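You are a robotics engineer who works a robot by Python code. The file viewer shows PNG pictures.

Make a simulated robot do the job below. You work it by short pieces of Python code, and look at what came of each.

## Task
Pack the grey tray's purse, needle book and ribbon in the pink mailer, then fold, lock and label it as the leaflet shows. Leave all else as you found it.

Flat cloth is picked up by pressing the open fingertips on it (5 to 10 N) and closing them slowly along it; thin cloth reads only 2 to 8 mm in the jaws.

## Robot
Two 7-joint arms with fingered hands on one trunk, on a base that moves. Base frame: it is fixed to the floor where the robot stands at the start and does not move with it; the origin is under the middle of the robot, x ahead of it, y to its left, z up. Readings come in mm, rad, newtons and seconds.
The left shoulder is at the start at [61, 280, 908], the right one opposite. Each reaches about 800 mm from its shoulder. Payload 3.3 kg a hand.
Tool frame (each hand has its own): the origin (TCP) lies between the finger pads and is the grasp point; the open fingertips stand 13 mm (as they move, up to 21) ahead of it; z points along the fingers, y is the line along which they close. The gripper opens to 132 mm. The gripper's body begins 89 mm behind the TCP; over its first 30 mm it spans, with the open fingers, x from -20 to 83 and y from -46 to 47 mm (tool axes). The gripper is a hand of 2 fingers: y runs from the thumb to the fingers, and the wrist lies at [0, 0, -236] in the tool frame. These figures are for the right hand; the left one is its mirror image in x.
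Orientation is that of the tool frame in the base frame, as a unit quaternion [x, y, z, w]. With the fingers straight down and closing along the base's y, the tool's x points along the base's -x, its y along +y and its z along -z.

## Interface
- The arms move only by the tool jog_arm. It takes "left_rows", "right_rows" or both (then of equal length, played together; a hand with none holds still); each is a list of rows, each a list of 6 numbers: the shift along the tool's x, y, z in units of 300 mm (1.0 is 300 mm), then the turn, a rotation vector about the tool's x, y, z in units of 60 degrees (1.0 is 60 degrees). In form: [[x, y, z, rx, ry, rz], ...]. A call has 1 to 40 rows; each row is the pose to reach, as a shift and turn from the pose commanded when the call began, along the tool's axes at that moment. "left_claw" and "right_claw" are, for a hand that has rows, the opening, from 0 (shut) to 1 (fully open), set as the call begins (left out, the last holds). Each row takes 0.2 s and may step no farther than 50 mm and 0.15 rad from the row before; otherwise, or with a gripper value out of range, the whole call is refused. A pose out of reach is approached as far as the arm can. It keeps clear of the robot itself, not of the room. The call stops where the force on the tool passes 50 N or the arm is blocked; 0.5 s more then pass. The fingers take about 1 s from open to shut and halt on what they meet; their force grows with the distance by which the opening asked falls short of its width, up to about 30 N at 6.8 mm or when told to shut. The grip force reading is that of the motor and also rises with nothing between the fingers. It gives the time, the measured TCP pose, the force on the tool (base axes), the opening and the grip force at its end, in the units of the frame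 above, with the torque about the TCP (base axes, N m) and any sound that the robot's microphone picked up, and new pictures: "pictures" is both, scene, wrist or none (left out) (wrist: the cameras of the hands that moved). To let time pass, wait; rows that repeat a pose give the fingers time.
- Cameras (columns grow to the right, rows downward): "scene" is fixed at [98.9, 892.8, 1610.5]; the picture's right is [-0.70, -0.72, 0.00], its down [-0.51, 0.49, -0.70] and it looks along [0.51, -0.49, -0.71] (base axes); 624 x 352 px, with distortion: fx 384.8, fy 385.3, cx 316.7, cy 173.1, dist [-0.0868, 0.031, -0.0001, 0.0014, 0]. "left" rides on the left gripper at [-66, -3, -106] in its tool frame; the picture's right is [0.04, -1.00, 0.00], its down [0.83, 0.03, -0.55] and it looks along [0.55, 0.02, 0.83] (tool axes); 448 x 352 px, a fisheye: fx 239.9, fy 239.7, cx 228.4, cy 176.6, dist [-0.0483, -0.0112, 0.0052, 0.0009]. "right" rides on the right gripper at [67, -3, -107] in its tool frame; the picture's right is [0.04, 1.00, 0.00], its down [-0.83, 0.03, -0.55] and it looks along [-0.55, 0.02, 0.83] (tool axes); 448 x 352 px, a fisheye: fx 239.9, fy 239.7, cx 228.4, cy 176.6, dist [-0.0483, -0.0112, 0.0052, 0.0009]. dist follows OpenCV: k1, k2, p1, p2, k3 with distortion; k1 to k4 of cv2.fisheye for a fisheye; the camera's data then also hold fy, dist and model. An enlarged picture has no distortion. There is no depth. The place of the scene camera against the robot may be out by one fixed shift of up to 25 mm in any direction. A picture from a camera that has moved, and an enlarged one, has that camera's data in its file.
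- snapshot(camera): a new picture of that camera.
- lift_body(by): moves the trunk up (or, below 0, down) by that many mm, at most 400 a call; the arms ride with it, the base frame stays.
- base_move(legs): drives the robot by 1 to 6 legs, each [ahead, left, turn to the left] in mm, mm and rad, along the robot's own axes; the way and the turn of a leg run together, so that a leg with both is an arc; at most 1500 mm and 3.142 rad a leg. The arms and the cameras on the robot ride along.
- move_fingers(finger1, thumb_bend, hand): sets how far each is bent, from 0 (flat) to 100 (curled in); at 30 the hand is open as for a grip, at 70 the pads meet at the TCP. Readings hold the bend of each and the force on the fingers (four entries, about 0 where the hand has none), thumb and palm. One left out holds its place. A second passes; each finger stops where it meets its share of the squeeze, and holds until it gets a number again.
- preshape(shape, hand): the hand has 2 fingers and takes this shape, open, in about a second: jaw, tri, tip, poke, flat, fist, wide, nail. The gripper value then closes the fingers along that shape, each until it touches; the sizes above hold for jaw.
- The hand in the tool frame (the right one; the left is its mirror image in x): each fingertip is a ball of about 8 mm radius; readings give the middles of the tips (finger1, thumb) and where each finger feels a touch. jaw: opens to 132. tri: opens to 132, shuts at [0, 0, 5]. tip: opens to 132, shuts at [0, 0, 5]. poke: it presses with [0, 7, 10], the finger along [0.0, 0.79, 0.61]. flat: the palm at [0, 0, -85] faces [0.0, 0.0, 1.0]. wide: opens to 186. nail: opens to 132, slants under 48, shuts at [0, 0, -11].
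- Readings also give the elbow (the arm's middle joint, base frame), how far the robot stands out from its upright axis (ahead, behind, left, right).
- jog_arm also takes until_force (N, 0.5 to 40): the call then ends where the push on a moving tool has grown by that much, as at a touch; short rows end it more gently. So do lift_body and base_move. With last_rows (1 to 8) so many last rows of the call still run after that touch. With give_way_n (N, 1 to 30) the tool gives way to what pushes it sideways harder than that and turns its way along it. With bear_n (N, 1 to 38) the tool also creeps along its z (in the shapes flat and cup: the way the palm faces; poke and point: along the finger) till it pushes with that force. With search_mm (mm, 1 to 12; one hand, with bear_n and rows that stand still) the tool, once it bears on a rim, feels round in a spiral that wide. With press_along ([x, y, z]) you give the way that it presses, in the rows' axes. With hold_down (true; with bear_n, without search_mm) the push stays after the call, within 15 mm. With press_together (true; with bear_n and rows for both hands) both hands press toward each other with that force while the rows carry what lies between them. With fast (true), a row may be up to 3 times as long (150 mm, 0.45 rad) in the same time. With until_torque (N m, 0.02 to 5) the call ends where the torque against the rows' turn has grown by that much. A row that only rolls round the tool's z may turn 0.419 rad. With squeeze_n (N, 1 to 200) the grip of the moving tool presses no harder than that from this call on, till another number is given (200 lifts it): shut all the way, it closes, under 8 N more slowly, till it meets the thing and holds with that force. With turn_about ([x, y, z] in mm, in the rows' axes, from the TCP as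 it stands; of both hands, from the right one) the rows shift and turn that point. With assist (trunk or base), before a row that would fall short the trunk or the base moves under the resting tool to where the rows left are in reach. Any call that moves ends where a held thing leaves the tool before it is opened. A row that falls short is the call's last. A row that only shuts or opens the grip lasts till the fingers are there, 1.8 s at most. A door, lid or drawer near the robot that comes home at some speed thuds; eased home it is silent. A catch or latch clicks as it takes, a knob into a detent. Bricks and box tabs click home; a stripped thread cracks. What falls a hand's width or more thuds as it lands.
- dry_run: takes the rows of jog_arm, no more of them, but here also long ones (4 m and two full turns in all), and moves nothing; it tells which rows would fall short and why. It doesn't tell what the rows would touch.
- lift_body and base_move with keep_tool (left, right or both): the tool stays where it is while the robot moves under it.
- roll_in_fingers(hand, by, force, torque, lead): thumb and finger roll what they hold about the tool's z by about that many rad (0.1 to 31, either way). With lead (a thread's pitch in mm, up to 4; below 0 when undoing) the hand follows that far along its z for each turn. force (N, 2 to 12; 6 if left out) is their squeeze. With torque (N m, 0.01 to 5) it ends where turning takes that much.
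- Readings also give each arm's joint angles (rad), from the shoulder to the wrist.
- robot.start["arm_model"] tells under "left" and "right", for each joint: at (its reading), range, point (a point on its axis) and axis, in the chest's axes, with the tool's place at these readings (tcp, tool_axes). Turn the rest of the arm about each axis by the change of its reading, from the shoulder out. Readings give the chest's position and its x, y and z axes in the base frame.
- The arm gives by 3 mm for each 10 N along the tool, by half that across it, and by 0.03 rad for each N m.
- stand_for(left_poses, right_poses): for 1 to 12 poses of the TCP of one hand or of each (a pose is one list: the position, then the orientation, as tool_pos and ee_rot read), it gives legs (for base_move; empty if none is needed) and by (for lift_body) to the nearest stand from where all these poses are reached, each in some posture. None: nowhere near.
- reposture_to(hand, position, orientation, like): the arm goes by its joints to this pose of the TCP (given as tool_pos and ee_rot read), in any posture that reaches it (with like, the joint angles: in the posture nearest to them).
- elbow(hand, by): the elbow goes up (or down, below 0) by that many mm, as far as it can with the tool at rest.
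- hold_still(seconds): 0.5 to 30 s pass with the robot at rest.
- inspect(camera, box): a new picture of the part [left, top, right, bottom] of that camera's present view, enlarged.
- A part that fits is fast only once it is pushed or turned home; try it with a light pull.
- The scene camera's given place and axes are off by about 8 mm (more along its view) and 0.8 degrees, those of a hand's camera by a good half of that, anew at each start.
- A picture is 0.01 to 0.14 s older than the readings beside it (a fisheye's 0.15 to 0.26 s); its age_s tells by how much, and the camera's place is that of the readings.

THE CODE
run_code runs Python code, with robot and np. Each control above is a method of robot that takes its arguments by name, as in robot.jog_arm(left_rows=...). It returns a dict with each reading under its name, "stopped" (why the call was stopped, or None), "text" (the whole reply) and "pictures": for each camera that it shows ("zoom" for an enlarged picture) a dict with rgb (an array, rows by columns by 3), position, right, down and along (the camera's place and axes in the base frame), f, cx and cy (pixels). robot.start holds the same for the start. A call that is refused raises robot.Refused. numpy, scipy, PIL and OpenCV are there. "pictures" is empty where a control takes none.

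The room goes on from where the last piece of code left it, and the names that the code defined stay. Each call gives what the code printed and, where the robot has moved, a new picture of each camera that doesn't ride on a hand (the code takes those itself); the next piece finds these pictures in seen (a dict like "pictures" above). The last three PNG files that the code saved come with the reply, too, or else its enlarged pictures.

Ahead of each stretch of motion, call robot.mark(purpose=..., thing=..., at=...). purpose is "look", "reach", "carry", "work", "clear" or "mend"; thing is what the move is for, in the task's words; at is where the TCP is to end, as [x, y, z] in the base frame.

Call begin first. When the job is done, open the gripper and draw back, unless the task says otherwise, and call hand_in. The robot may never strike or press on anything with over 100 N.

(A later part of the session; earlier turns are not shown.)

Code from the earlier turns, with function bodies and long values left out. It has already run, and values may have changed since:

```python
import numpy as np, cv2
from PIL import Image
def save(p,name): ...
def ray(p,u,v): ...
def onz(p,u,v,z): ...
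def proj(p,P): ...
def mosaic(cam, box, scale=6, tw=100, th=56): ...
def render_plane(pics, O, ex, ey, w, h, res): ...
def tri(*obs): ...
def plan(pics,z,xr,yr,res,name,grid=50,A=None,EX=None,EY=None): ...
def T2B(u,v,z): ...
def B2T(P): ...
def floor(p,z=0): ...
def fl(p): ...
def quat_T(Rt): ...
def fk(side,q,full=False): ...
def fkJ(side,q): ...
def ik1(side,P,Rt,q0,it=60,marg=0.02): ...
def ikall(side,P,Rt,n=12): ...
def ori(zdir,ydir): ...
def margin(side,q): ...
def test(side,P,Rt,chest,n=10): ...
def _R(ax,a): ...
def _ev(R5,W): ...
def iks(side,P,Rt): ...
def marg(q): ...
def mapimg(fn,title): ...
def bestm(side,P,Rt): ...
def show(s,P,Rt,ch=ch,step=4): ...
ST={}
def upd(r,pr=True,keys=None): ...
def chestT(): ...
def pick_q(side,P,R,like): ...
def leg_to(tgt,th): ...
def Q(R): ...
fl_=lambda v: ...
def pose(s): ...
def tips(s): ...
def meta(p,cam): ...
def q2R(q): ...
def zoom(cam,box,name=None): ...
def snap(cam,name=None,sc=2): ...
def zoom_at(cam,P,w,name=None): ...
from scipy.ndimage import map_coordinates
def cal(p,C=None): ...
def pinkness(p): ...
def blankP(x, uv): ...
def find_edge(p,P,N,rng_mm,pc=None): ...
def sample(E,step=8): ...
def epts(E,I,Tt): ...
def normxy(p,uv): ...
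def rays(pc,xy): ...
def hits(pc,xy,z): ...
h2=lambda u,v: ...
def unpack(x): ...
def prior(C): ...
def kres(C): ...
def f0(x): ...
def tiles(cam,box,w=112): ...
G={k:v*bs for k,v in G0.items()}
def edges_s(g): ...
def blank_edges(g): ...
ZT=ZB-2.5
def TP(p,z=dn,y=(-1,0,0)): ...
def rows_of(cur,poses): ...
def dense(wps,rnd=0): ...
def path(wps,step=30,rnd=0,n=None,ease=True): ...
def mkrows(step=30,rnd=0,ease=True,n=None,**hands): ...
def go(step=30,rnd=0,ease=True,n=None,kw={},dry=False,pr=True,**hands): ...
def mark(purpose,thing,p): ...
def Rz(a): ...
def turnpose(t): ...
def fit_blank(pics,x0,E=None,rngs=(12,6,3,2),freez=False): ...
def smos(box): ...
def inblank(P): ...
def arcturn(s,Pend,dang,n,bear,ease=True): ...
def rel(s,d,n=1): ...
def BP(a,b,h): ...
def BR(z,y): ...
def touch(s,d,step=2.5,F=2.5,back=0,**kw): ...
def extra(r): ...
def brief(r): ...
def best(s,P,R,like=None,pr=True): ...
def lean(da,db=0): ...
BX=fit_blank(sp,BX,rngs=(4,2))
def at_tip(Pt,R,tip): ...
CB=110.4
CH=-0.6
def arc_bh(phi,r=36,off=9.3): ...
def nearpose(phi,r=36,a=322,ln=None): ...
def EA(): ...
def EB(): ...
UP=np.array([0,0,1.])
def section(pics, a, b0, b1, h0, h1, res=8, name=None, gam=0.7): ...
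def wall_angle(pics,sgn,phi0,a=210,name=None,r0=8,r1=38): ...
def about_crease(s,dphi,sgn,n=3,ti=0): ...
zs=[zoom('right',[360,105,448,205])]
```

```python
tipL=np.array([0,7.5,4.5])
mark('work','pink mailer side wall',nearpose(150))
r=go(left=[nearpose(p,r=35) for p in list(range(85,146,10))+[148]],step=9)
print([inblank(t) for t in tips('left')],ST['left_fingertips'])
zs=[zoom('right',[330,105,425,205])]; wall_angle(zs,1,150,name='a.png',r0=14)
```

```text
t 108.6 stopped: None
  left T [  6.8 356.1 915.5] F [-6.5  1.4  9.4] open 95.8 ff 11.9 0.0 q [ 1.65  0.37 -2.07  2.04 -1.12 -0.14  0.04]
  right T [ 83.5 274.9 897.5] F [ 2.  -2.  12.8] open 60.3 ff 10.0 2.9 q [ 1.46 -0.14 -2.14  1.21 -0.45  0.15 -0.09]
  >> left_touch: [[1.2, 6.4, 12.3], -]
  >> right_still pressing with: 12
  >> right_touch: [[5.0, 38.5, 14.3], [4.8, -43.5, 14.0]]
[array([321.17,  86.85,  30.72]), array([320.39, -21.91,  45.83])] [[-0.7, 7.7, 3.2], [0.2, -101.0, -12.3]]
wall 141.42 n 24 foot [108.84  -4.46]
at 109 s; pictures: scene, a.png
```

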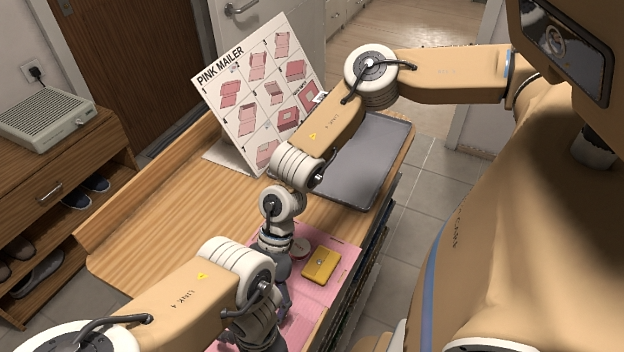

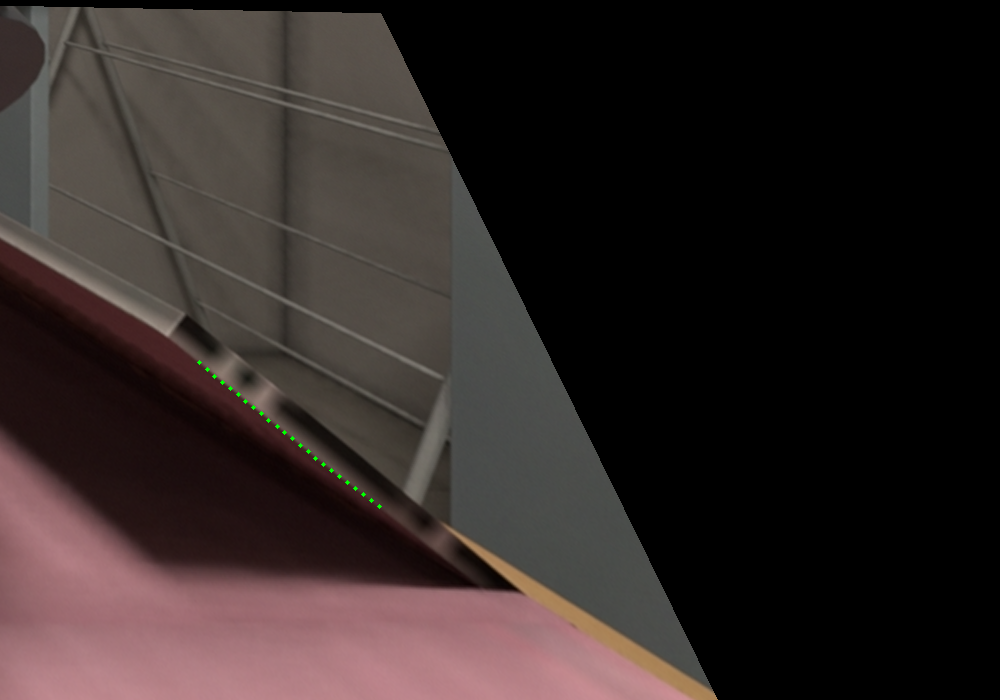

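```python
r=upd(robot.hold_still(seconds=3)); extra(r)
zs=[zoom('right',[330,105,425,205])]; wall_angle(zs,1,141,r0=14)
mark('clear','pink mailer side wall',nearpose(62,r=46))
r=go(left=[nearpose(p,r=r_) for p,r_ in ((125,35),(105,36),(85,39),(62,46))],step=10)
print([inblank(t) for t in tips('left')],ST['left_fingertips'])
zs=[zoom('right',[360,105,448,205])]; wall_angle(zs,1,85,name='a.png')
L4=snap('left','l.png')
```

```text
t 111.6 stopped: None
  left T [  7.  356.1 915.4] F [-6.7  1.3  9.8] open 95.9 ff 11.4 0.0 q [ 1.65  0.37 -2.07  2.04 -1.12 -0.14  0.04]
  right T [ 83.3 274.7 897.7] F [ 2.4 -0.7 12.5] open 59.4 ff 11.9 0.8 q [ 1.46 -0.14 -2.14  1.21 -0.45  0.16 -0.09]
  >> left_mean force: [-6.96, -1.15, 9.49]
  >> left_touch: [[1.6, 6.0, 13.2], -]
  >> right_mean force: [2.7, 0.21, 12.31]
  >> right_still pressing with: 12
  >> right_touch: [[4.7, 38.5, 15.2], [5.0, -42.6, 12.5]]
wall 141.8 n 24 foot [109.04  -4.22]
t 113.6 stopped: None
  left T [-46.6 361.7 916.2] F [ 0.1 -0.3 -1.3] open 89.0 ff 0.0 0.1 q [ 1.65  0.36 -2.1   2.28 -1.14 -0.27  0.27]
  right T [ 83.4 274.6 897.7] F [ 1.  -0.7 12.8] open 59.6 ff 10.3 2.1 q [ 1.47 -0.13 -2.14  1.22 -0.45  0.15 -0.09]
  >> right_still pressing with: 12
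  >> right_touch: [[5.2, 39.0, 14.8], [4.7, -42.5, 13.5]]
[array([324.48, 133.69,  31.88]), array([324.87,  31.81,  46.48])] [[-0.3, 1.1, 2.7], [-0.7, -100.9, -11.0]]
wall 81.14 n 30 foot [113.04  -3.47]
at 114 s; pictures: scene, a.png, l.png
```

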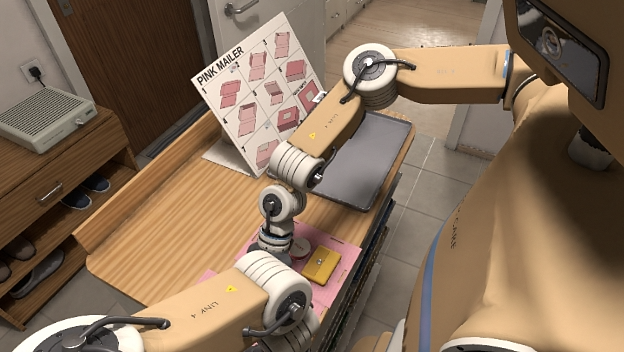

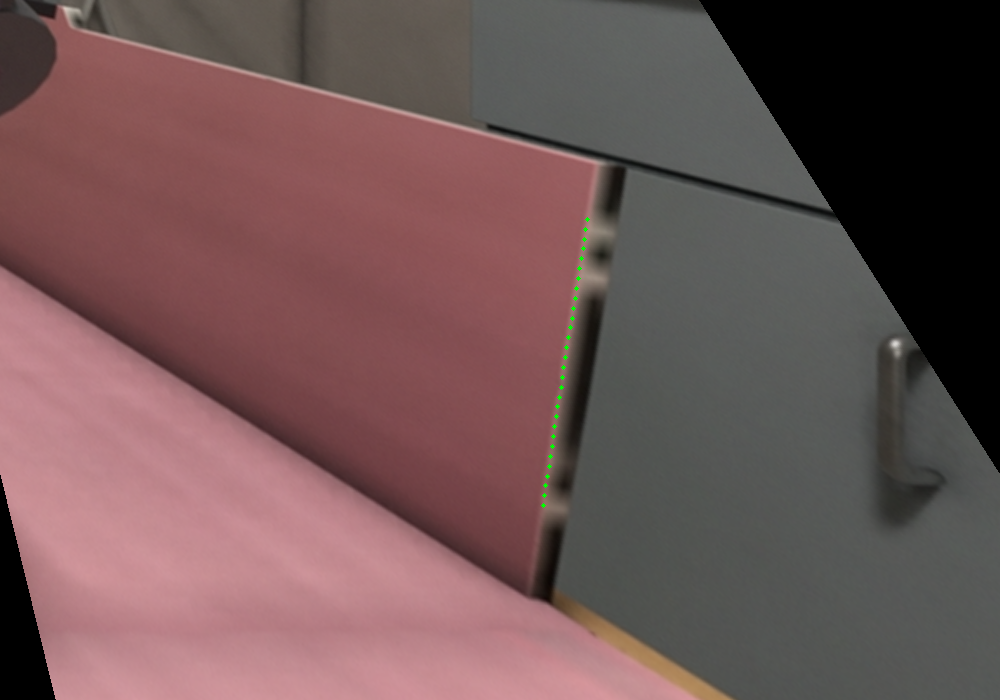

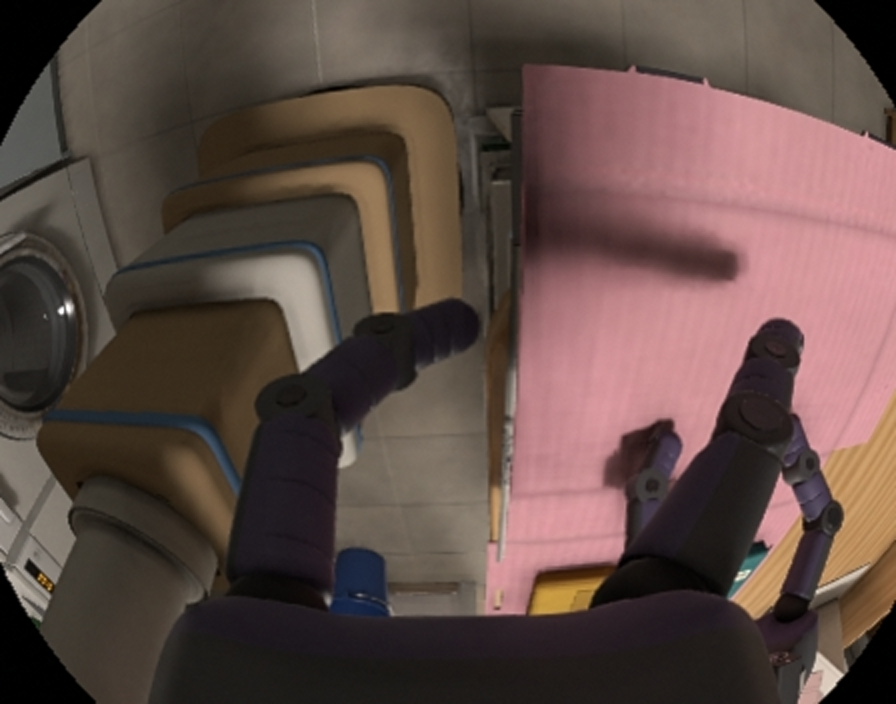

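```python
def find_edge(p,P,N,rng_mm,pc=None):
    pc=cal(p) if pc is None else pc; pk=pinkness(p); t=np.linspace(-rng_mm,rng_mm,81)
    X=P[:,None]+t[None,:,None]*N[:,None]; uv=proj(pc,X.reshape(-1,3)).reshape(len(P),len(t),2)
    H_,W_=pk.shape; ins=np.all((uv[...,0]>1)&(uv[...,0]<W_-2)&(uv[...,1]>1)&(uv[...,1]<H_-2),1)&((P-pc['position'])@pc['along']>10)
    v=map_coordinates(pk,[uv[...,1],uv[...,0]],order=1,mode='nearest'); br=map_coordinates(p['_br'],[uv[...,1],uv[...,0]],order=1,mode='nearest')
    out=np.zeros((len(P),2)); ok=np.zeros(len(P),bool)
    for i in np.where(ins)[0]:
        a=np.median(v[i,:10]); b=np.median(v[i,-10:])
        if a<18 or b>min(a*0.3,7) or np.median(br[i,:10])<70 or np.median(br[i,-10:])<48: continue
        h=(a+max(b,0))/2; k=np.argmax(v[i]<h)
        if k<3 or np.mean(v[i,k:]<h)<0.9: continue
        f=(v[i,k-1]-h)/(v[i,k-1]-v[i,k]); out[i]=uv[i,k-1]+f*(uv[i,k]-uv[i,k-1]); ok[i]=True
    return out,ok
EALL=blank_edges(G)
E_base=[e for e in EALL if max(e[0][0],e[1][0])<200]
E_end=[e for e in EALL if e[0][0]>390]
E_far=[e for e in EALL if 200<e[0][0]<390 and e[0][1]<0]
sp=smos([220,200,365,330]); Lt=tiles('left',[235,10,448,300]); Rt_=tiles('right',[0,90,110,190])
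print('scene');x1=fit_blank(sp,BX,E_base,rngs=(6,3,2))
print('left');x2=fit_blank(Lt,BX,E_base+E_end+E_far,rngs=(6,3,2))
print('all');x3=fit_blank(sp+Lt+Rt_,BX,E_base+E_end+E_far,rngs=(6,3,2))
def tool_xy(p,u,v,x):
    P,R=p['tool']; pc=cal(p); d=R.T@rays(pc,normxy(p,h2(u,v)))[0]; o=R.T@(pc['position']-P); return (o+d*(x-o[0])/d[0]).round(1)
for nm,uv in dict(f1_knuckle=(200,420),f1_mid=(328,362),th_mid=(520,318),th_knuckle=(600,385)).items(): print('poke',nm,tool_xy(L4,*uv,-10))
for nm,uv in dict(kn=(286,397),mid=(380,325),thk=(772,412),thm=(778,348)).items(): print('now',nm,tool_xy(L4,*uv,-10))
```

```text
scene
fit n 152 rms 0.16 T [ 74.51  33.46 881.61] yaw 87.84
left
fit n 78 rms 0.1 T [ 72.12  31.42 881.61] yaw 87.72
all
fit n 219 rms 0.6 T [ 74.67  31.55 881.61] yaw 88.01
poke f1_knuckle [-10.   55.5 -48.4]
poke f1_mid [-10.   30.3 -27.8]
poke th_mid [-10.  -14.9 -10.5]
poke th_knuckle [-10.  -28.7 -38.8]
now kn [-10.   36.9 -40.4]
now mid [-10.   20.3 -12. ]
now thk [-10.  -66.9 -51.4]
now thm [-10.  -84.5 -27.1]
at 114 s; pictures: 304_zoom.png, 305_zoom.png, 306_zoom.png
```

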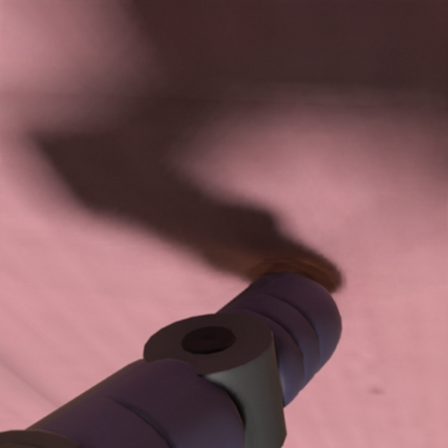

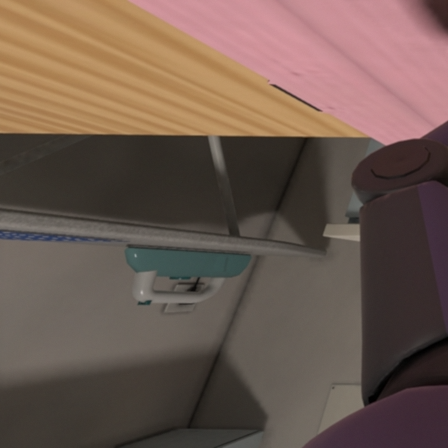

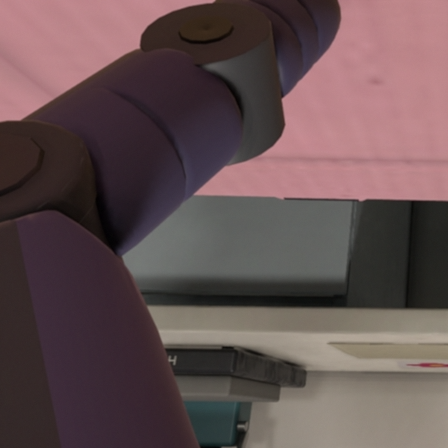

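```python
BX=x1
print(inblank(T2B(245,364,ZT)))
Rf=BR(lean(0,-6),(0,1,0)); tipT=np.array([-0.6,-0.4,5.9])
P,R=pose('left')
w=at_tip(BP(349,-170,42),Rf,tipT)
mark('reach','pink mailer side wall',w)
r=go(left=[(P+[0,0,42],R),at_tip(BP(345,-60,78),Rf,tipT),w],step=32,rnd=30)
if r:
    r=upd(robot.preshape(shape='poke',hand='left')); print(r['left_fingertips'],[inblank(t) for t in tips('left')])
L4=snap('left','l.png'); R4=snap('right','r.png')
```

```text
[ 336.73 -157.91   -2.5 ]
t 116.8 stopped: None
  left T [259.5 371.4 929.8] F [ 1.2 -0.5  0.9] open 88.8 ff 0.1 0.1 q [ 1.57 -0.04 -2.36  0.55 -0.99  0.57 -0.77]
  right T [ 83.3 274.6 897.8] F [ 0.4 -1.6  9.6] open 59.6 ff 6.0 3.8 q [ 1.48 -0.13 -2.13  1.24 -0.45  0.14 -0.08]
  >> right_still pressing with: 12
  >> right_touch: [[5.2, 39.1, 14.2], [5.5, -43.3, 15.4]]
t 117.7 stopped: None
  left T [261.3 372.5 928.9] F [ 0.  -0.5  0.7] open 0.0 ff 0.0 0.1 q [ 1.57 -0.04 -2.36  0.55 -0.99  0.57 -0.76]
  right T [ 83.3 274.8 897.3] F [ 1.1 -0.4 12.3] open 60.9 ff 7.0 4.6 q [ 1.48 -0.13 -2.14  1.24 -0.45  0.15 -0.08]
[[-0.9, 11.3, -32.1], [0.6, -1.4, 5.4]] [array([ 346.8 , -159.43,   78.1 ]), array([ 345.28, -175.81,   42.05])]
at 118 s; pictures: scene, l.png, r.png
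```

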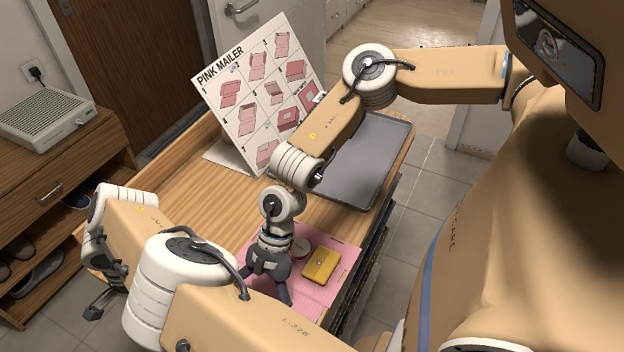

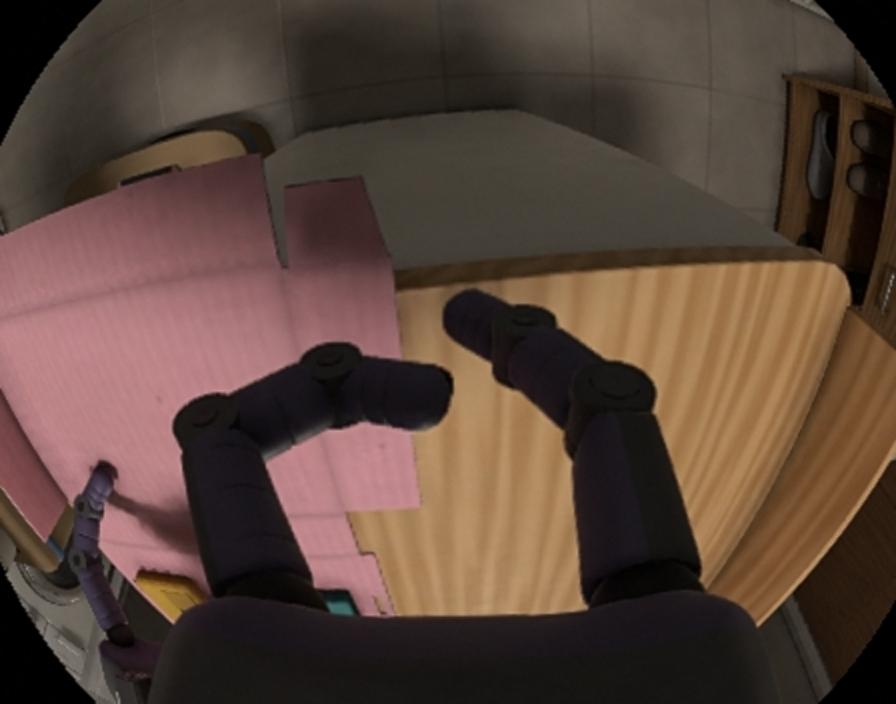

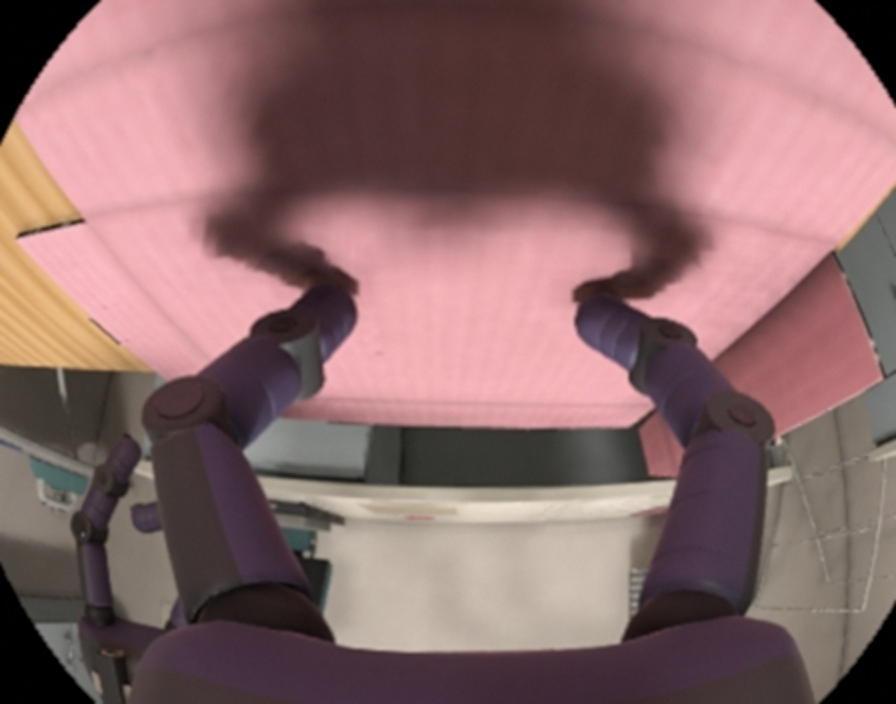

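```python
def bplan(pics,h,ar,br,res,name,grid=10,gam=0.7):
    # image right = -b ; image down = -a
    im=render_plane([cal(p) for p in pics],BP(ar[1],br[1],h),-EB(),-EA(),br[1]-br[0],ar[1]-ar[0],res); im=(255*(im/255.)**gam).astype('uint8').copy()
    for a in range(int(np.ceil(ar[0]/grid)*grid),int(ar[1]),grid):
        v=int(round((ar[1]-a)*res)); cv2.putText(im,str(a),(0,v+4),0,.4,(255,255,0),1)
        for b in range(int(np.ceil(br[0]/grid)*grid),int(br[1]),grid): cv2.circle(im,(int(round((br[1]-b)*res)),v),1,(0,255,255),-1)
    for b in range(int(np.ceil(br[0]/grid)*grid),int(br[1]),grid): cv2.putText(im,str(b),(int(round((br[1]-b)*res))-14,12),0,.35,(255,255,0),1)
    Image.fromarray(im).save(name); return im
Lt=tiles('left',[100,60,260,160])
bplan(Lt,-1,(320,405),(-190,-90),8,'a.png')
print(ST['chest position'],ST['chest axes'])
```

```text
[109.6, 516.1, 1301.7] [[0.9507, 0.3101, -0.0105], [-0.3101, 0.9507, -0.0005], [0.0098, 0.0037, 0.9999]]
at 118 s; pictures: a.png
```

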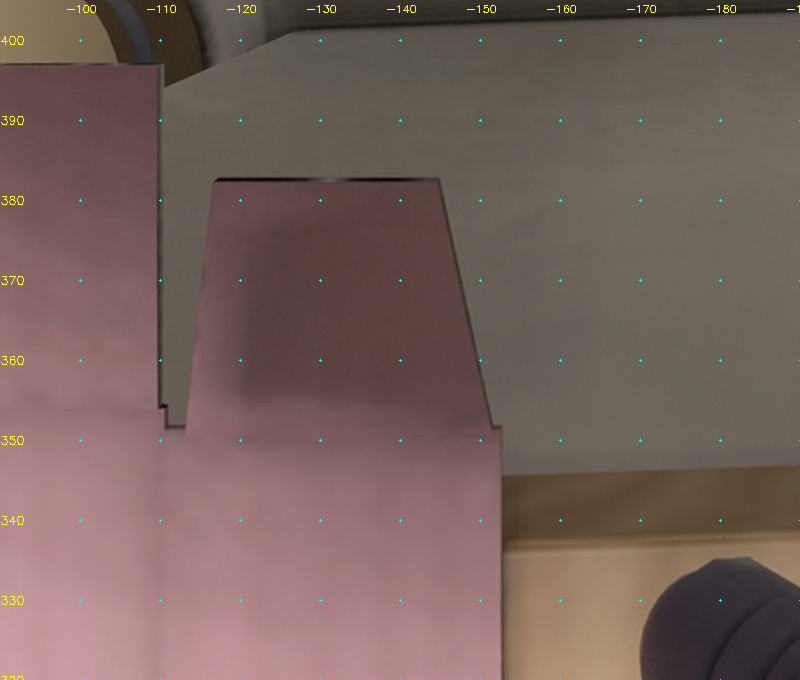

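```python
tipT=np.array(ST['left_fingertips'][1],float)
def farpose(phi,a=347.5,r=36,ln=6):
    if phi<56:
        f=np.radians(phi); b=CB+43*np.cos(f)+1.0; h=-2+43*np.sin(f)-10.6
    else: b,h=arc_bh(phi,r,8.5)
    return at_tip(BP(a,-b,h),BR(lean(0,-ln),(0,1,0)),tipT)
w=at_tip(BP(348,-165,-13),Rf,tipT)
mark('reach','pink mailer side wall',w)
r=go(left=[at_tip(BP(349,-168,15),Rf,tipT),w],step=14,rnd=8,kw=dict(until_force=5))
t=inblank(tips('left')[1]); print(t)
if r and not r['stopped'] and 345.5<t[0]<351:
    mark('work','pink mailer side wall',farpose(55))
    r=go(left=[farpose(p) for p in (0,10,20,30,40,50,55)],step=7)
    print(inblank(tips('left')[1]))
L4=snap('left','l.png'); R4=snap('right','r.png')
```

```text
t 120.5 stopped: None
  left T [249.1 376.4 873.9] F [0.3 0.6 0.5] open 0.0 ff 0.1 0.1 q [ 1.46 -0.02 -2.34  0.55 -0.9   0.47 -0.76]
  right T [ 83.5 274.5 897.8] F [ 0.8 -0.1 12.5] open 60.0 ff 8.0 3.8 q [ 1.48 -0.13 -2.13  1.24 -0.45  0.14 -0.08]
  >> right_still pressing with: 12
  >> right_touch: [[4.6, 38.8, 14.8], [5.3, -42.7, 13.6]]
[ 348.8  -162.38  -12.85]
t 122.7 stopped: None
  left T [220.2 376.8 910.9] F [ 3.1  0.4 -1.3] open 0.0 ff 0.0 3.6 q [ 1.59  0.18 -2.11  1.   -1.04  0.2  -0.68]
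  right T [ 82.1 273.7 898.6] F [ 0.  -0.9 13.1] open 60.5 ff 8.8 3.3 q [ 1.48 -0.13 -2.13  1.25 -0.45  0.14 -0.08]
  >> left_touch: [-, [0.4, 5.2, 1.1]]
  >> right_still pressing with: 12
  >> right_touch: [[5.0, 39.6, 13.5], [5.4, -42.8, 14.3]]
[ 348.26 -133.48   24.15]
at 123 s; pictures: scene, l.png, r.png
```

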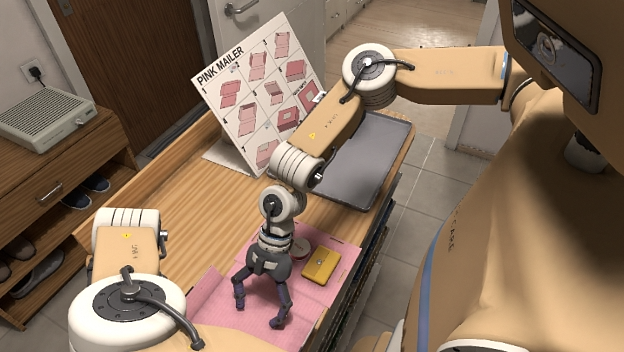

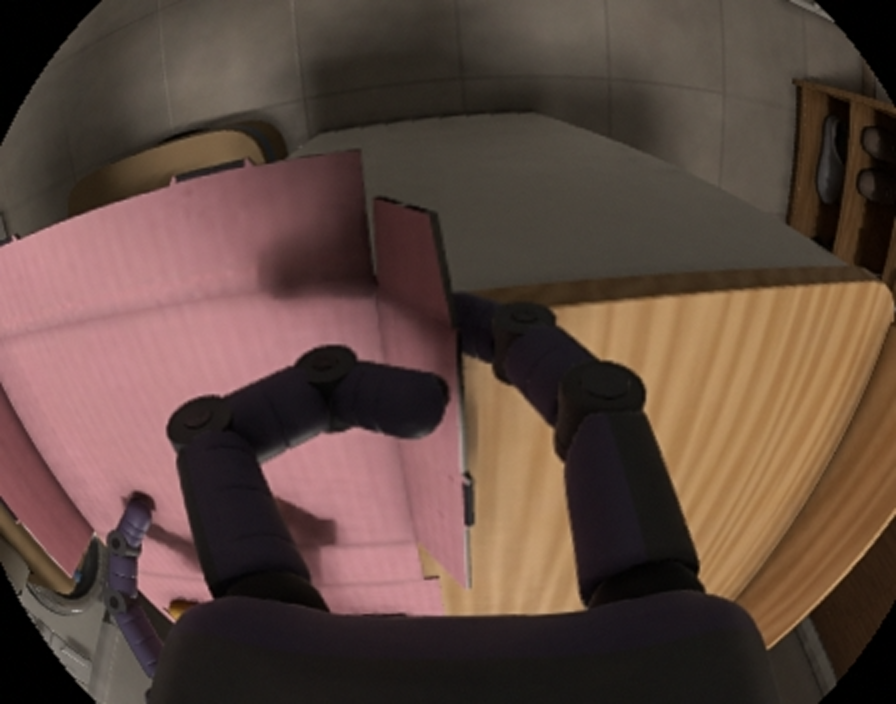

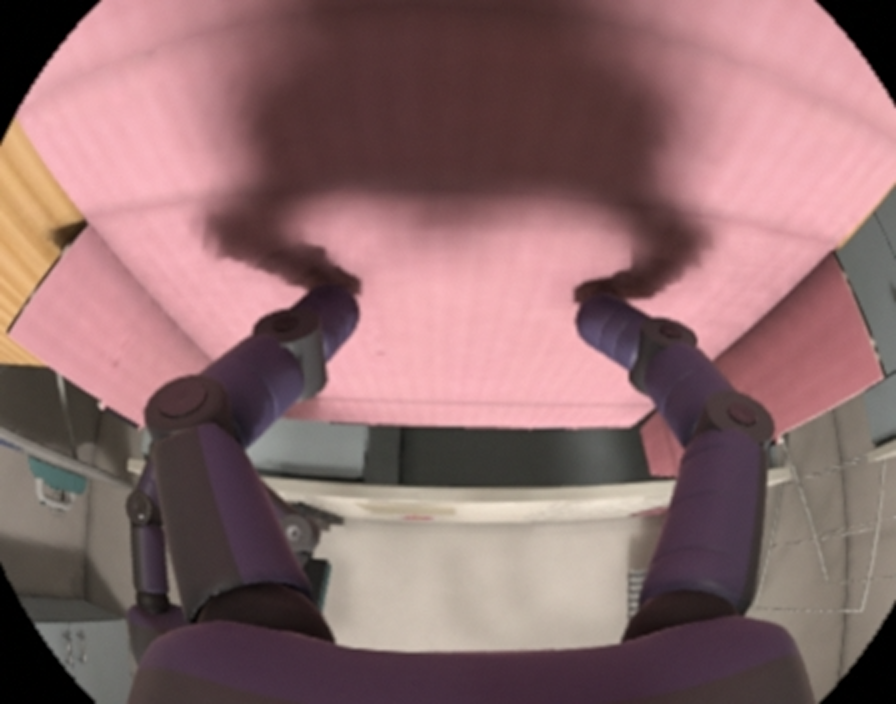

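```python
def farpose2(phi,a,r=36,off=9.5,ln=3):
    b,h=arc_bh(phi,r,off); return at_tip(BP(a,-b,h),BR(lean(0,-ln),(0,1,0)),tipT)
mark('work','pink mailer side wall',farpose2(142,338))
r=go(left=[farpose2(p,a,off=o,ln=l) for p,a,o,l in ((66,346,8.5,6),(78,344,8.5,5),(90,342,8.5,4),(102,340,9,3),(114,338,9.5,2),(126,338,10,2),(134,338,10,2))],step=8)
r=go(left=[farpose2(p,338,off=10,ln=2) for p in (142,150,156)],step=2,ease=False,kw=dict(until_force=6))
print(inblank(tips('left')[1]))
zs=[zoom('right',[20,105,115,205])]; wall_angle(zs,-1,141,name='a.png',r0=14)
L4=snap('left','l.png')
```

```text
t 124.7 stopped: None
  left T [180.1 367.7 919.9] F [2.5 0.3 1.3] open 0.0 ff 0.0 2.8 q [ 1.62  0.24 -2.05  1.19 -1.12  0.18 -0.59]
  right T [ 81.9 273.6 898.6] F [-1.3 -1.5 13.1] open 60.5 ff 7.5 5.5 q [ 1.48 -0.13 -2.13  1.24 -0.45  0.15 -0.08]
  >> left_touch: [-, [-0.8, 2.8, 12.9]]
  >> right_still pressing with: 12
  >> right_touch: [[5.0, 39.1, 13.9], [5.5, -43.1, 14.2]]
t 126.5 stopped: stopped in row 6 (left hand): the force on the tool changed by as much as was asked; the commanded pose now lies on the row's line, as far along as the tool got
  left T [173.8 368.4 918.1] F [ 4.  -0.5  1.3] open 0.0 ff 0.0 3.9 q [ 1.62  0.25 -2.04  1.23 -1.12  0.15 -0.56]
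  right T [ 81.9 273.6 898.7] F [-0.2 -0.5 12.5] open 60.3 ff 8.6 3.7 q [ 1.48 -0.13 -2.13  1.25 -0.45  0.14 -0.08]
  >> left_touch: [-, [-0.5, 1.6, 13.7]]
  >> right_still pressing with: 12
  >> right_touch: [[4.8, 38.6, 13.8], [4.6, -43.7, 13.9]]
[337.99 -87.06  31.3 ]
wall 138.08 n 24 foot [-108.86   -4.29]
at 127 s; pictures: scene, a.png, l.png
```

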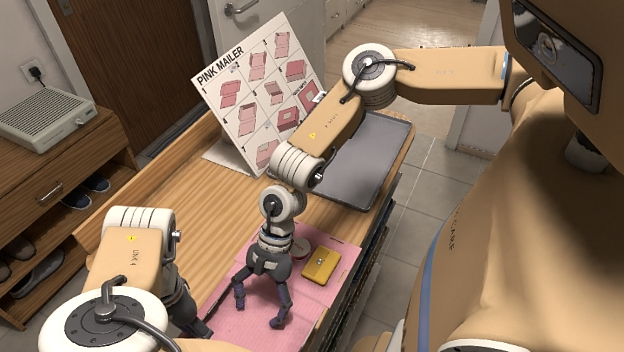

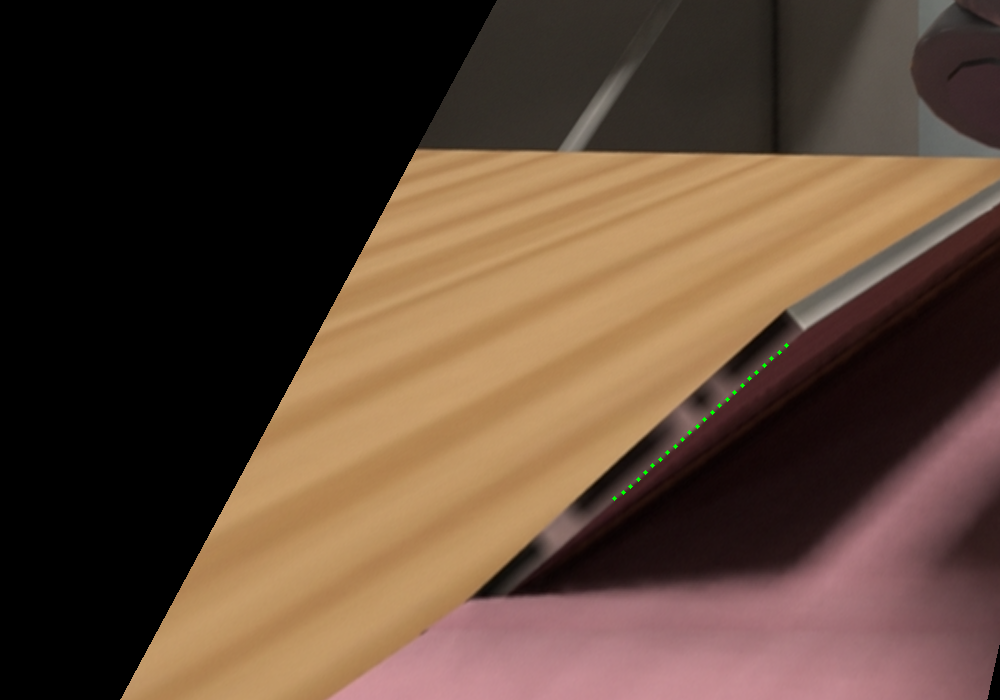

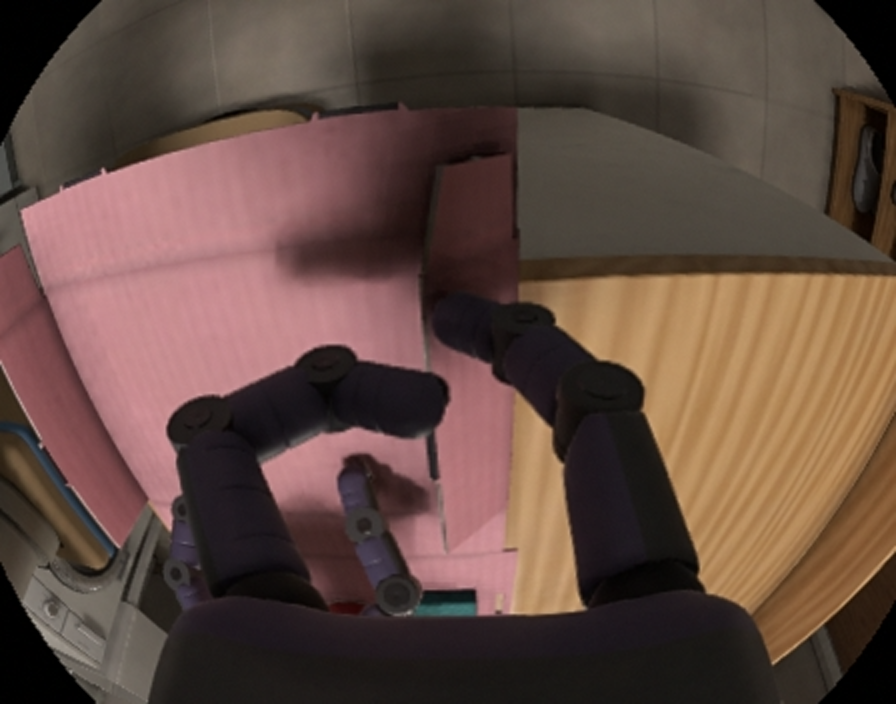

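```python
def Ry_(deg,ln=0): return BR(lean(0,-ln),(-np.sin(np.radians(deg)),np.cos(np.radians(deg)),0))
Re=Ry_(90)
w=at_tip(BP(374,-130,25),Ry_(90,3),tipT)
mark('reach','pink mailer ear',w)
r=go(left=[farpose2(120,338),farpose2(100,339),at_tip(BP(342,-126,35),Ry_(5,3),tipT),at_tip(BP(355,-137,31),Ry_(45,4),tipT),w],step=18,rnd=10)
print(inblank(tips('left')[1]))
zs=[zoom('right',[0,105,90,205])]; wall_angle(zs,-1,80,name='a.png')
zs=[zoom('right',[360,105,448,205])]; wall_angle(zs,1,80)
L4=snap('left','l.png')
```

```text
t 133.0 stopped: None
  left T [216.1 401.3 910.8] F [0.  0.6 0.1] open 0.0 ff 0.0 0.3 q [ 1.48  0.2  -1.79  0.77 -1.29  0.07  0.58]
  right T [ 81.8 273.4 898.7] F [-0.7 -0.9 12.1] open 60.1 ff 8.2 4.4 q [ 1.49 -0.13 -2.13  1.25 -0.45  0.14 -0.08]
  >> right_still pressing with: 12
  >> right_touch: [[4.6, 38.8, 14.0], [5.1, -43.2, 13.8]]
[ 373.26 -128.29   24.01]
wall 73.44 n 24 foot [-113.28   -3.99]
wall 80.78 n 30 foot [113.18  -3.52]
at 133 s; pictures: scene, a.png, l.png
```

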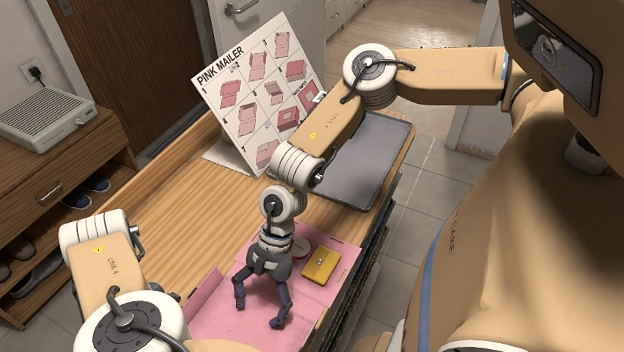

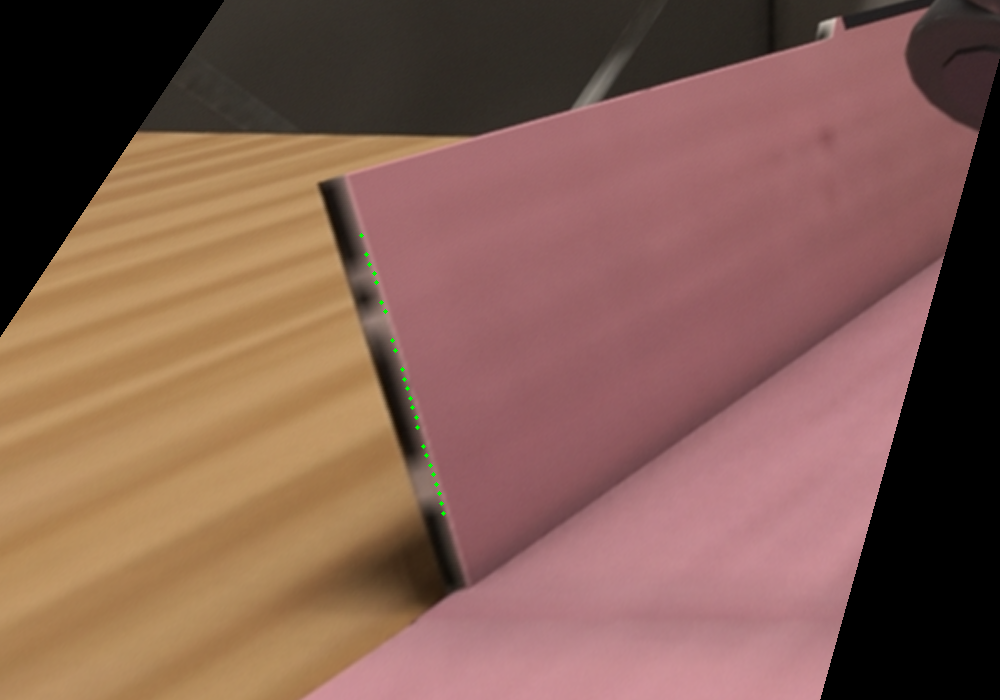

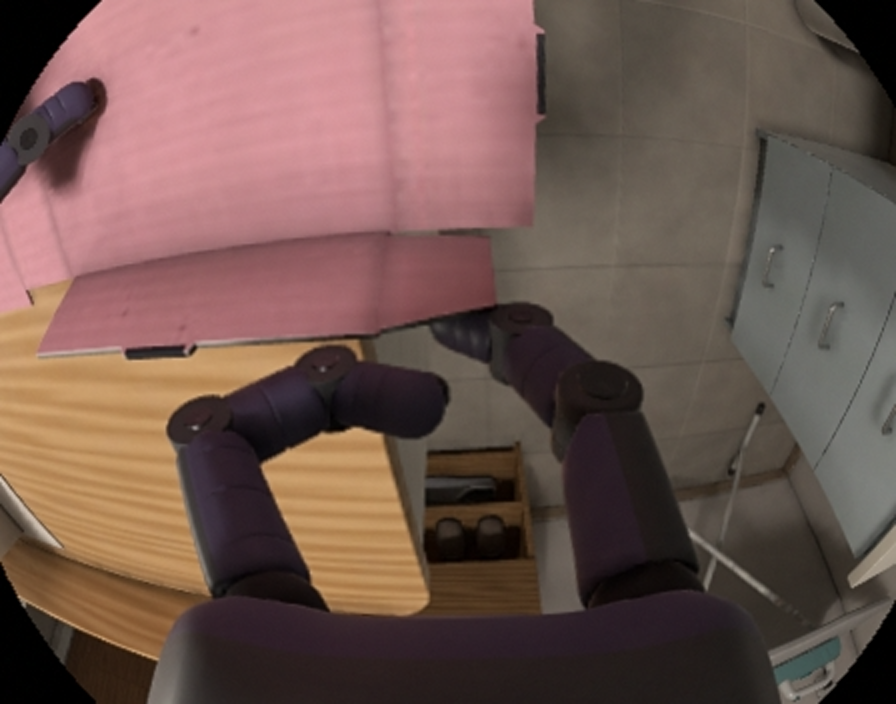

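```python
def farpose3(phi,a=336,r=35,off=9.5):
    b,h=arc_bh(phi,r,off); return at_tip(BP(a,-b,h),Ry_(90,0),tipT)
mark('work','pink mailer side wall',farpose3(145))
r=go(left=[at_tip(BP(362,-134,27),Ry_(90,2),tipT),at_tip(BP(340,-133,30),Ry_(90,0),tipT)]+[farpose3(p) for p in (80,92,104,116,128,138)],step=10,rnd=5)
r=go(left=[farpose3(p) for p in (144,150,156)],step=2,ease=False,kw=dict(until_force=6))
print(inblank(tips('left')[1]))
r=go(left=about_crease('left',5,-1,ti=1),n=2,ease=False)
print(inblank(tips('left')[1]))
zs=[zoom('right',[20,105,115,205])]; wall_angle(zs,-1,141,r0=14)
```

```text
t 135.5 stopped: None
  left T [177.6 363.9 917.9] F [ 2.8 -0.9  2.7] open 0.0 ff 0.0 3.8 q [ 1.56  0.21 -1.92  1.07 -1.25  0.14  0.88]
  right T [ 82.  273.4 898.9] F [-1.2 -0.4 12.1] open 59.9 ff 6.8 4.8 q [ 1.49 -0.13 -2.13  1.25 -0.45  0.14 -0.08]
  >> left_touch: [-, [-4.5, 3.5, 14.0]]
  >> right_still pressing with: 12
  >> right_touch: [[5.0, 39.1, 14.8], [4.5, -42.1, 14.3]]
t 136.8 stopped: stopped in row 4 (left hand): the force on the tool changed by as much as was asked; the commanded pose now lies on the row's line, as far along as the tool got
  left T [176.5 365.  917.7] F [ 2.8 -0.7  3.1] open 0.0 ff 0.0 4.1 q [ 1.55  0.22 -1.91  1.09 -1.25  0.13  0.89]
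  right T [ 81.9 275.2 897.1] F [-1.2 -1.4 11.4] open 60.2 ff 6.0 5.0 q [ 1.49 -0.13 -2.13  1.25 -0.45  0.14 -0.08]
  >> left_touch: [-, [-4.6, 3.5, 14.2]]
  >> right_still pressing with: 12
  >> right_touch: [[4.9, 38.8, 14.0], [5.3, -44.1, 14.0]]
[335.41 -89.53  32.59]
t 137.6 stopped: None
  left T [175.8 365.  916.9] F [ 4.1 -2.1  4.2] open 0.0 ff 0.1 6.7 q [ 1.55  0.23 -1.91  1.1  -1.25  0.12  0.89]
  right T [ 82.1 275.3 897.1] F [-1.1  0.3 10.3] open 60.8 ff 6.1 4.8 q [ 1.49 -0.13 -2.13  1.25 -0.45  0.14 -0.08]
  >> left_touch: [-, [-5.0, 2.7, 13.4]]
  >> right_still pressing with: 12
  >> right_touch: [[5.0, 39.2, 14.1], [5.4, -42.5, 14.3]]
[333.53 -88.32  30.59]
wall 140.28 n 24 foot [-109.47   -3.65]
at 138 s; pictures: scene, 343_zoom.png
```

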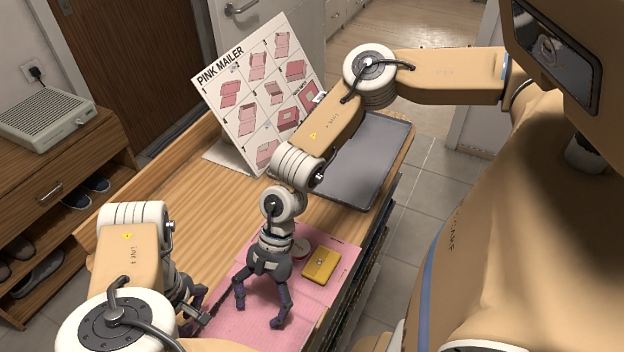

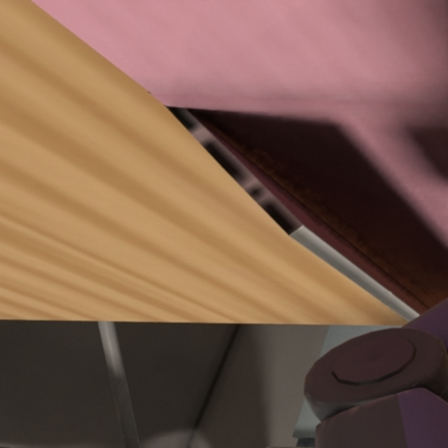

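```python
r=upd(robot.hold_still(seconds=10)); extra(r)
zs=[zoom('right',[20,105,115,205])]; wall_angle(zs,-1,141,r0=14)
w=at_tip(BP(374,-132,25),Ry_(90,3),tipT)
mark('reach','pink mailer ear',w)
r=go(left=[farpose3(120),farpose3(100),at_tip(BP(342,-128,32),Ry_(90,0),tipT),at_tip(BP(358,-134,28),Ry_(90,2),tipT),w],step=14,rnd=8)
print(inblank(tips('left')[1]))
zs=[zoom('right',[0,105,90,205])]; wall_angle(zs,-1,80)
zs=[zoom('right',[360,105,448,205])]; wall_angle(zs,1,80)
L4=snap('left','l.png')
```

```text
t 147.7 stopped: None
  left T [174.5 366.5 916.5] F [3.2 0.3 3.2] open 0.0 ff 0.0 4.4 q [ 1.55  0.23 -1.91  1.11 -1.25  0.12  0.89]
  right T [ 82.1 275.  897.2] F [-2.3 -1.5 11.7] open 60.1 ff 6.9 4.4 q [ 1.49 -0.13 -2.13  1.25 -0.46  0.14 -0.08]
  >> left_mean force: [2.9, 0.67, 4.54]
  >> left_touch: [-, [-4.3, 2.8, 14.0]]
  >> right_mean force: [-2.18, -1.45, 11.58]
  >> right_still pressing with: 12
  >> right_touch: [[5.0, 38.9, 13.0], [5.5, -43.5, 13.9]]
wall 140.48 n 24 foot [-109.35   -3.79]
t 149.6 stopped: None
  left T [219.  399.  909.8] F [-0.1  0.3  0.8] open 0.0 ff 0.0 0.0 q [ 1.53  0.17 -1.99  0.79 -1.18  0.24  0.67]
  right T [ 82.2 275.  897.2] F [-1.7 -1.3 11.4] open 60.6 ff 8.4 2.9 q [ 1.49 -0.13 -2.13  1.25 -0.46  0.15 -0.08]
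  >> right_still pressing with: 12
  >> right_touch: [[5.0, 39.8, 14.1], [5.0, -43.0, 14.9]]
[ 370.3  -130.94   23.  ]
wall 83.88 n 29 foot [-109.95   -2.99]
code46:17: RuntimeWarning: Mean of empty slice.
  m=pts.mean(0); dd=np.linalg.svd(pts-m)[2][0]; e=np.abs((pts-m)@np.array([-dd[1],dd[0]])); pts=pts[e<=max(0.12,np.percentile(e,80))]
numpy/_core/_methods.py:144: RuntimeWarning: invalid value encountered in scalar divide
  ret = ret.dtype.type(ret / rcount)
Traceback (most recent call last):
  File "code57", line 9, in <module>
    zs=[zoom('right',[360,105,448,205])]; wall_angle(zs,1,80)
                                          ~~~~~~~~~~^^^^^^^^^
  File "code46", line 17, in wall_angle
    m=pts.mean(0); dd=np.linalg.svd(pts-m)[2][0]; e=np.abs((pts-m)@np.array([-dd[1],dd[0]])); pts=pts[e<=max(0.12,np.percentile(e,80))]
                      ~~~~~~~~~~~~~^^^^^^^
numpy.linalg.LinAlgError: 1-dimensional array given. Array must be at least two-dimensional
at 150 s; pictures: scene, 346_zoom.png, 349_zoom.png, 350_zoom.png
```

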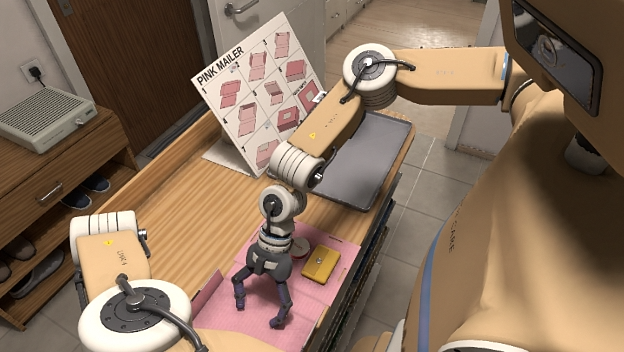

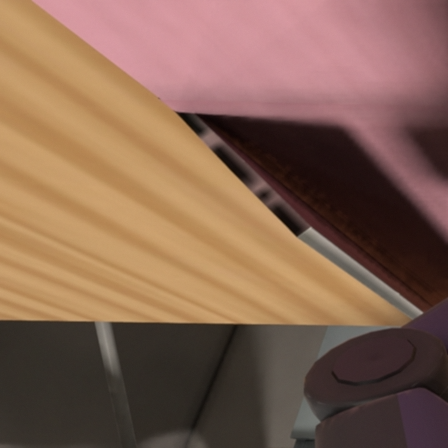

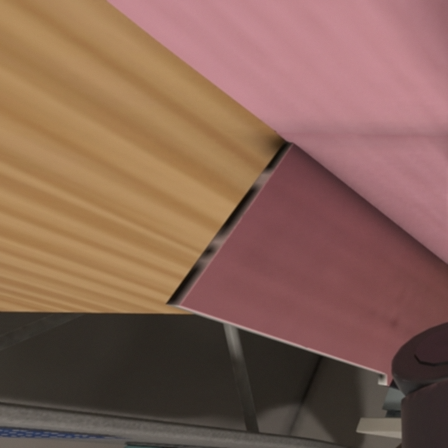

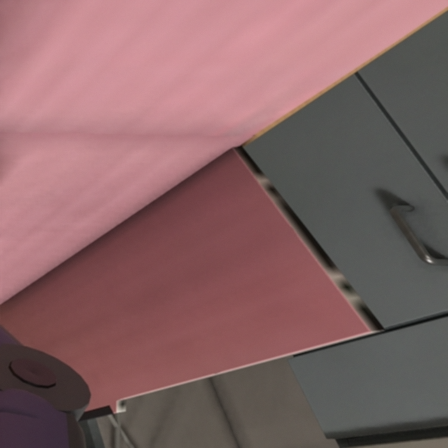

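```python
def wall_angle(pics,sgn,phi0,a=210,name=None,r0=8,r1=38):
    b0,b1=(60,160) if sgn>0 else (-160,-60); res=10
    im=render_plane([cal(p) for p in pics],BP(a,b0,55),EB(),-UP,b1-b0,70,res).astype(float)
    red=(im[...,0]-np.maximum(im[...,1],im[...,2]))/(im.sum(2)/3+10); red[im[...,1]-im[...,2]>25]=0
    c=np.array([sgn*112.,-3.]); phi=np.radians(phi0)
    for rg_ in (13,4,2.5):
        d=np.array([sgn*np.cos(phi),np.sin(phi)]); n=np.array([sgn*np.sin(phi),-np.cos(phi)]); pts=[]
        for r in np.arange(r0,r1,1.):
            t=np.linspace(-rg_,rg_,161); X=c+r*d+t[:,None]*n
            v=map_coordinates(red,[(55-X[:,1])*res,(X[:,0]-b0)*res],order=1); a0=np.median(v[:16])
            if a0<0.15: continue
            k=np.argmax(v<a0*0.62)
            if k>3: pts.append(X[k])
        pts=np.array(pts)
        if len(pts)<5: print('no edge'); return None
        for _ in range(3):
            m=pts.mean(0); dd=np.linalg.svd(pts-m)[2][0]; e=np.abs((pts-m)@np.array([-dd[1],dd[0]])); pts=pts[e<=max(0.12,np.percentile(e,80))]
        dd*=np.sign(dd@d); phi=np.arctan2(dd[1],sgn*dd[0]); c=m+dd*((c-m)@dd)
    if name:
        o=im.astype('uint8').copy()
        for p in pts: cv2.circle(o,(int((p[0]-b0)*res),int((55-p[1])*res)),2,(0,255,0),-1)
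        Image.fromarray(o).save(name)
    print('wall',sgn,round(float(np.degrees(phi)),2),'n',len(pts),'foot',c); return np.degrees(phi)
sp=smos([220,200,365,330]); x1=fit_blank(sp,BX,E_base,rngs=(8,3,2)); BX=x1
def walls(pn=85,pf=85):
    zn=zoom('right',[360,105,448,205]); zf=zoom('right',[0,105,90,205])
    return wall_angle([zn],1,pn),wall_angle([zf],-1,pf)
walls()
L4=snap('left','l.png')
```

```text
fit n 164 rms 0.14 T [ 78.99  33.02 881.61] yaw 89.53
wall 1 80.9 n 30 foot [113.08  -3.17]
wall -1 83.6 n 28 foot [-115.75   -3.41]
at 150 s; pictures: l.png
```

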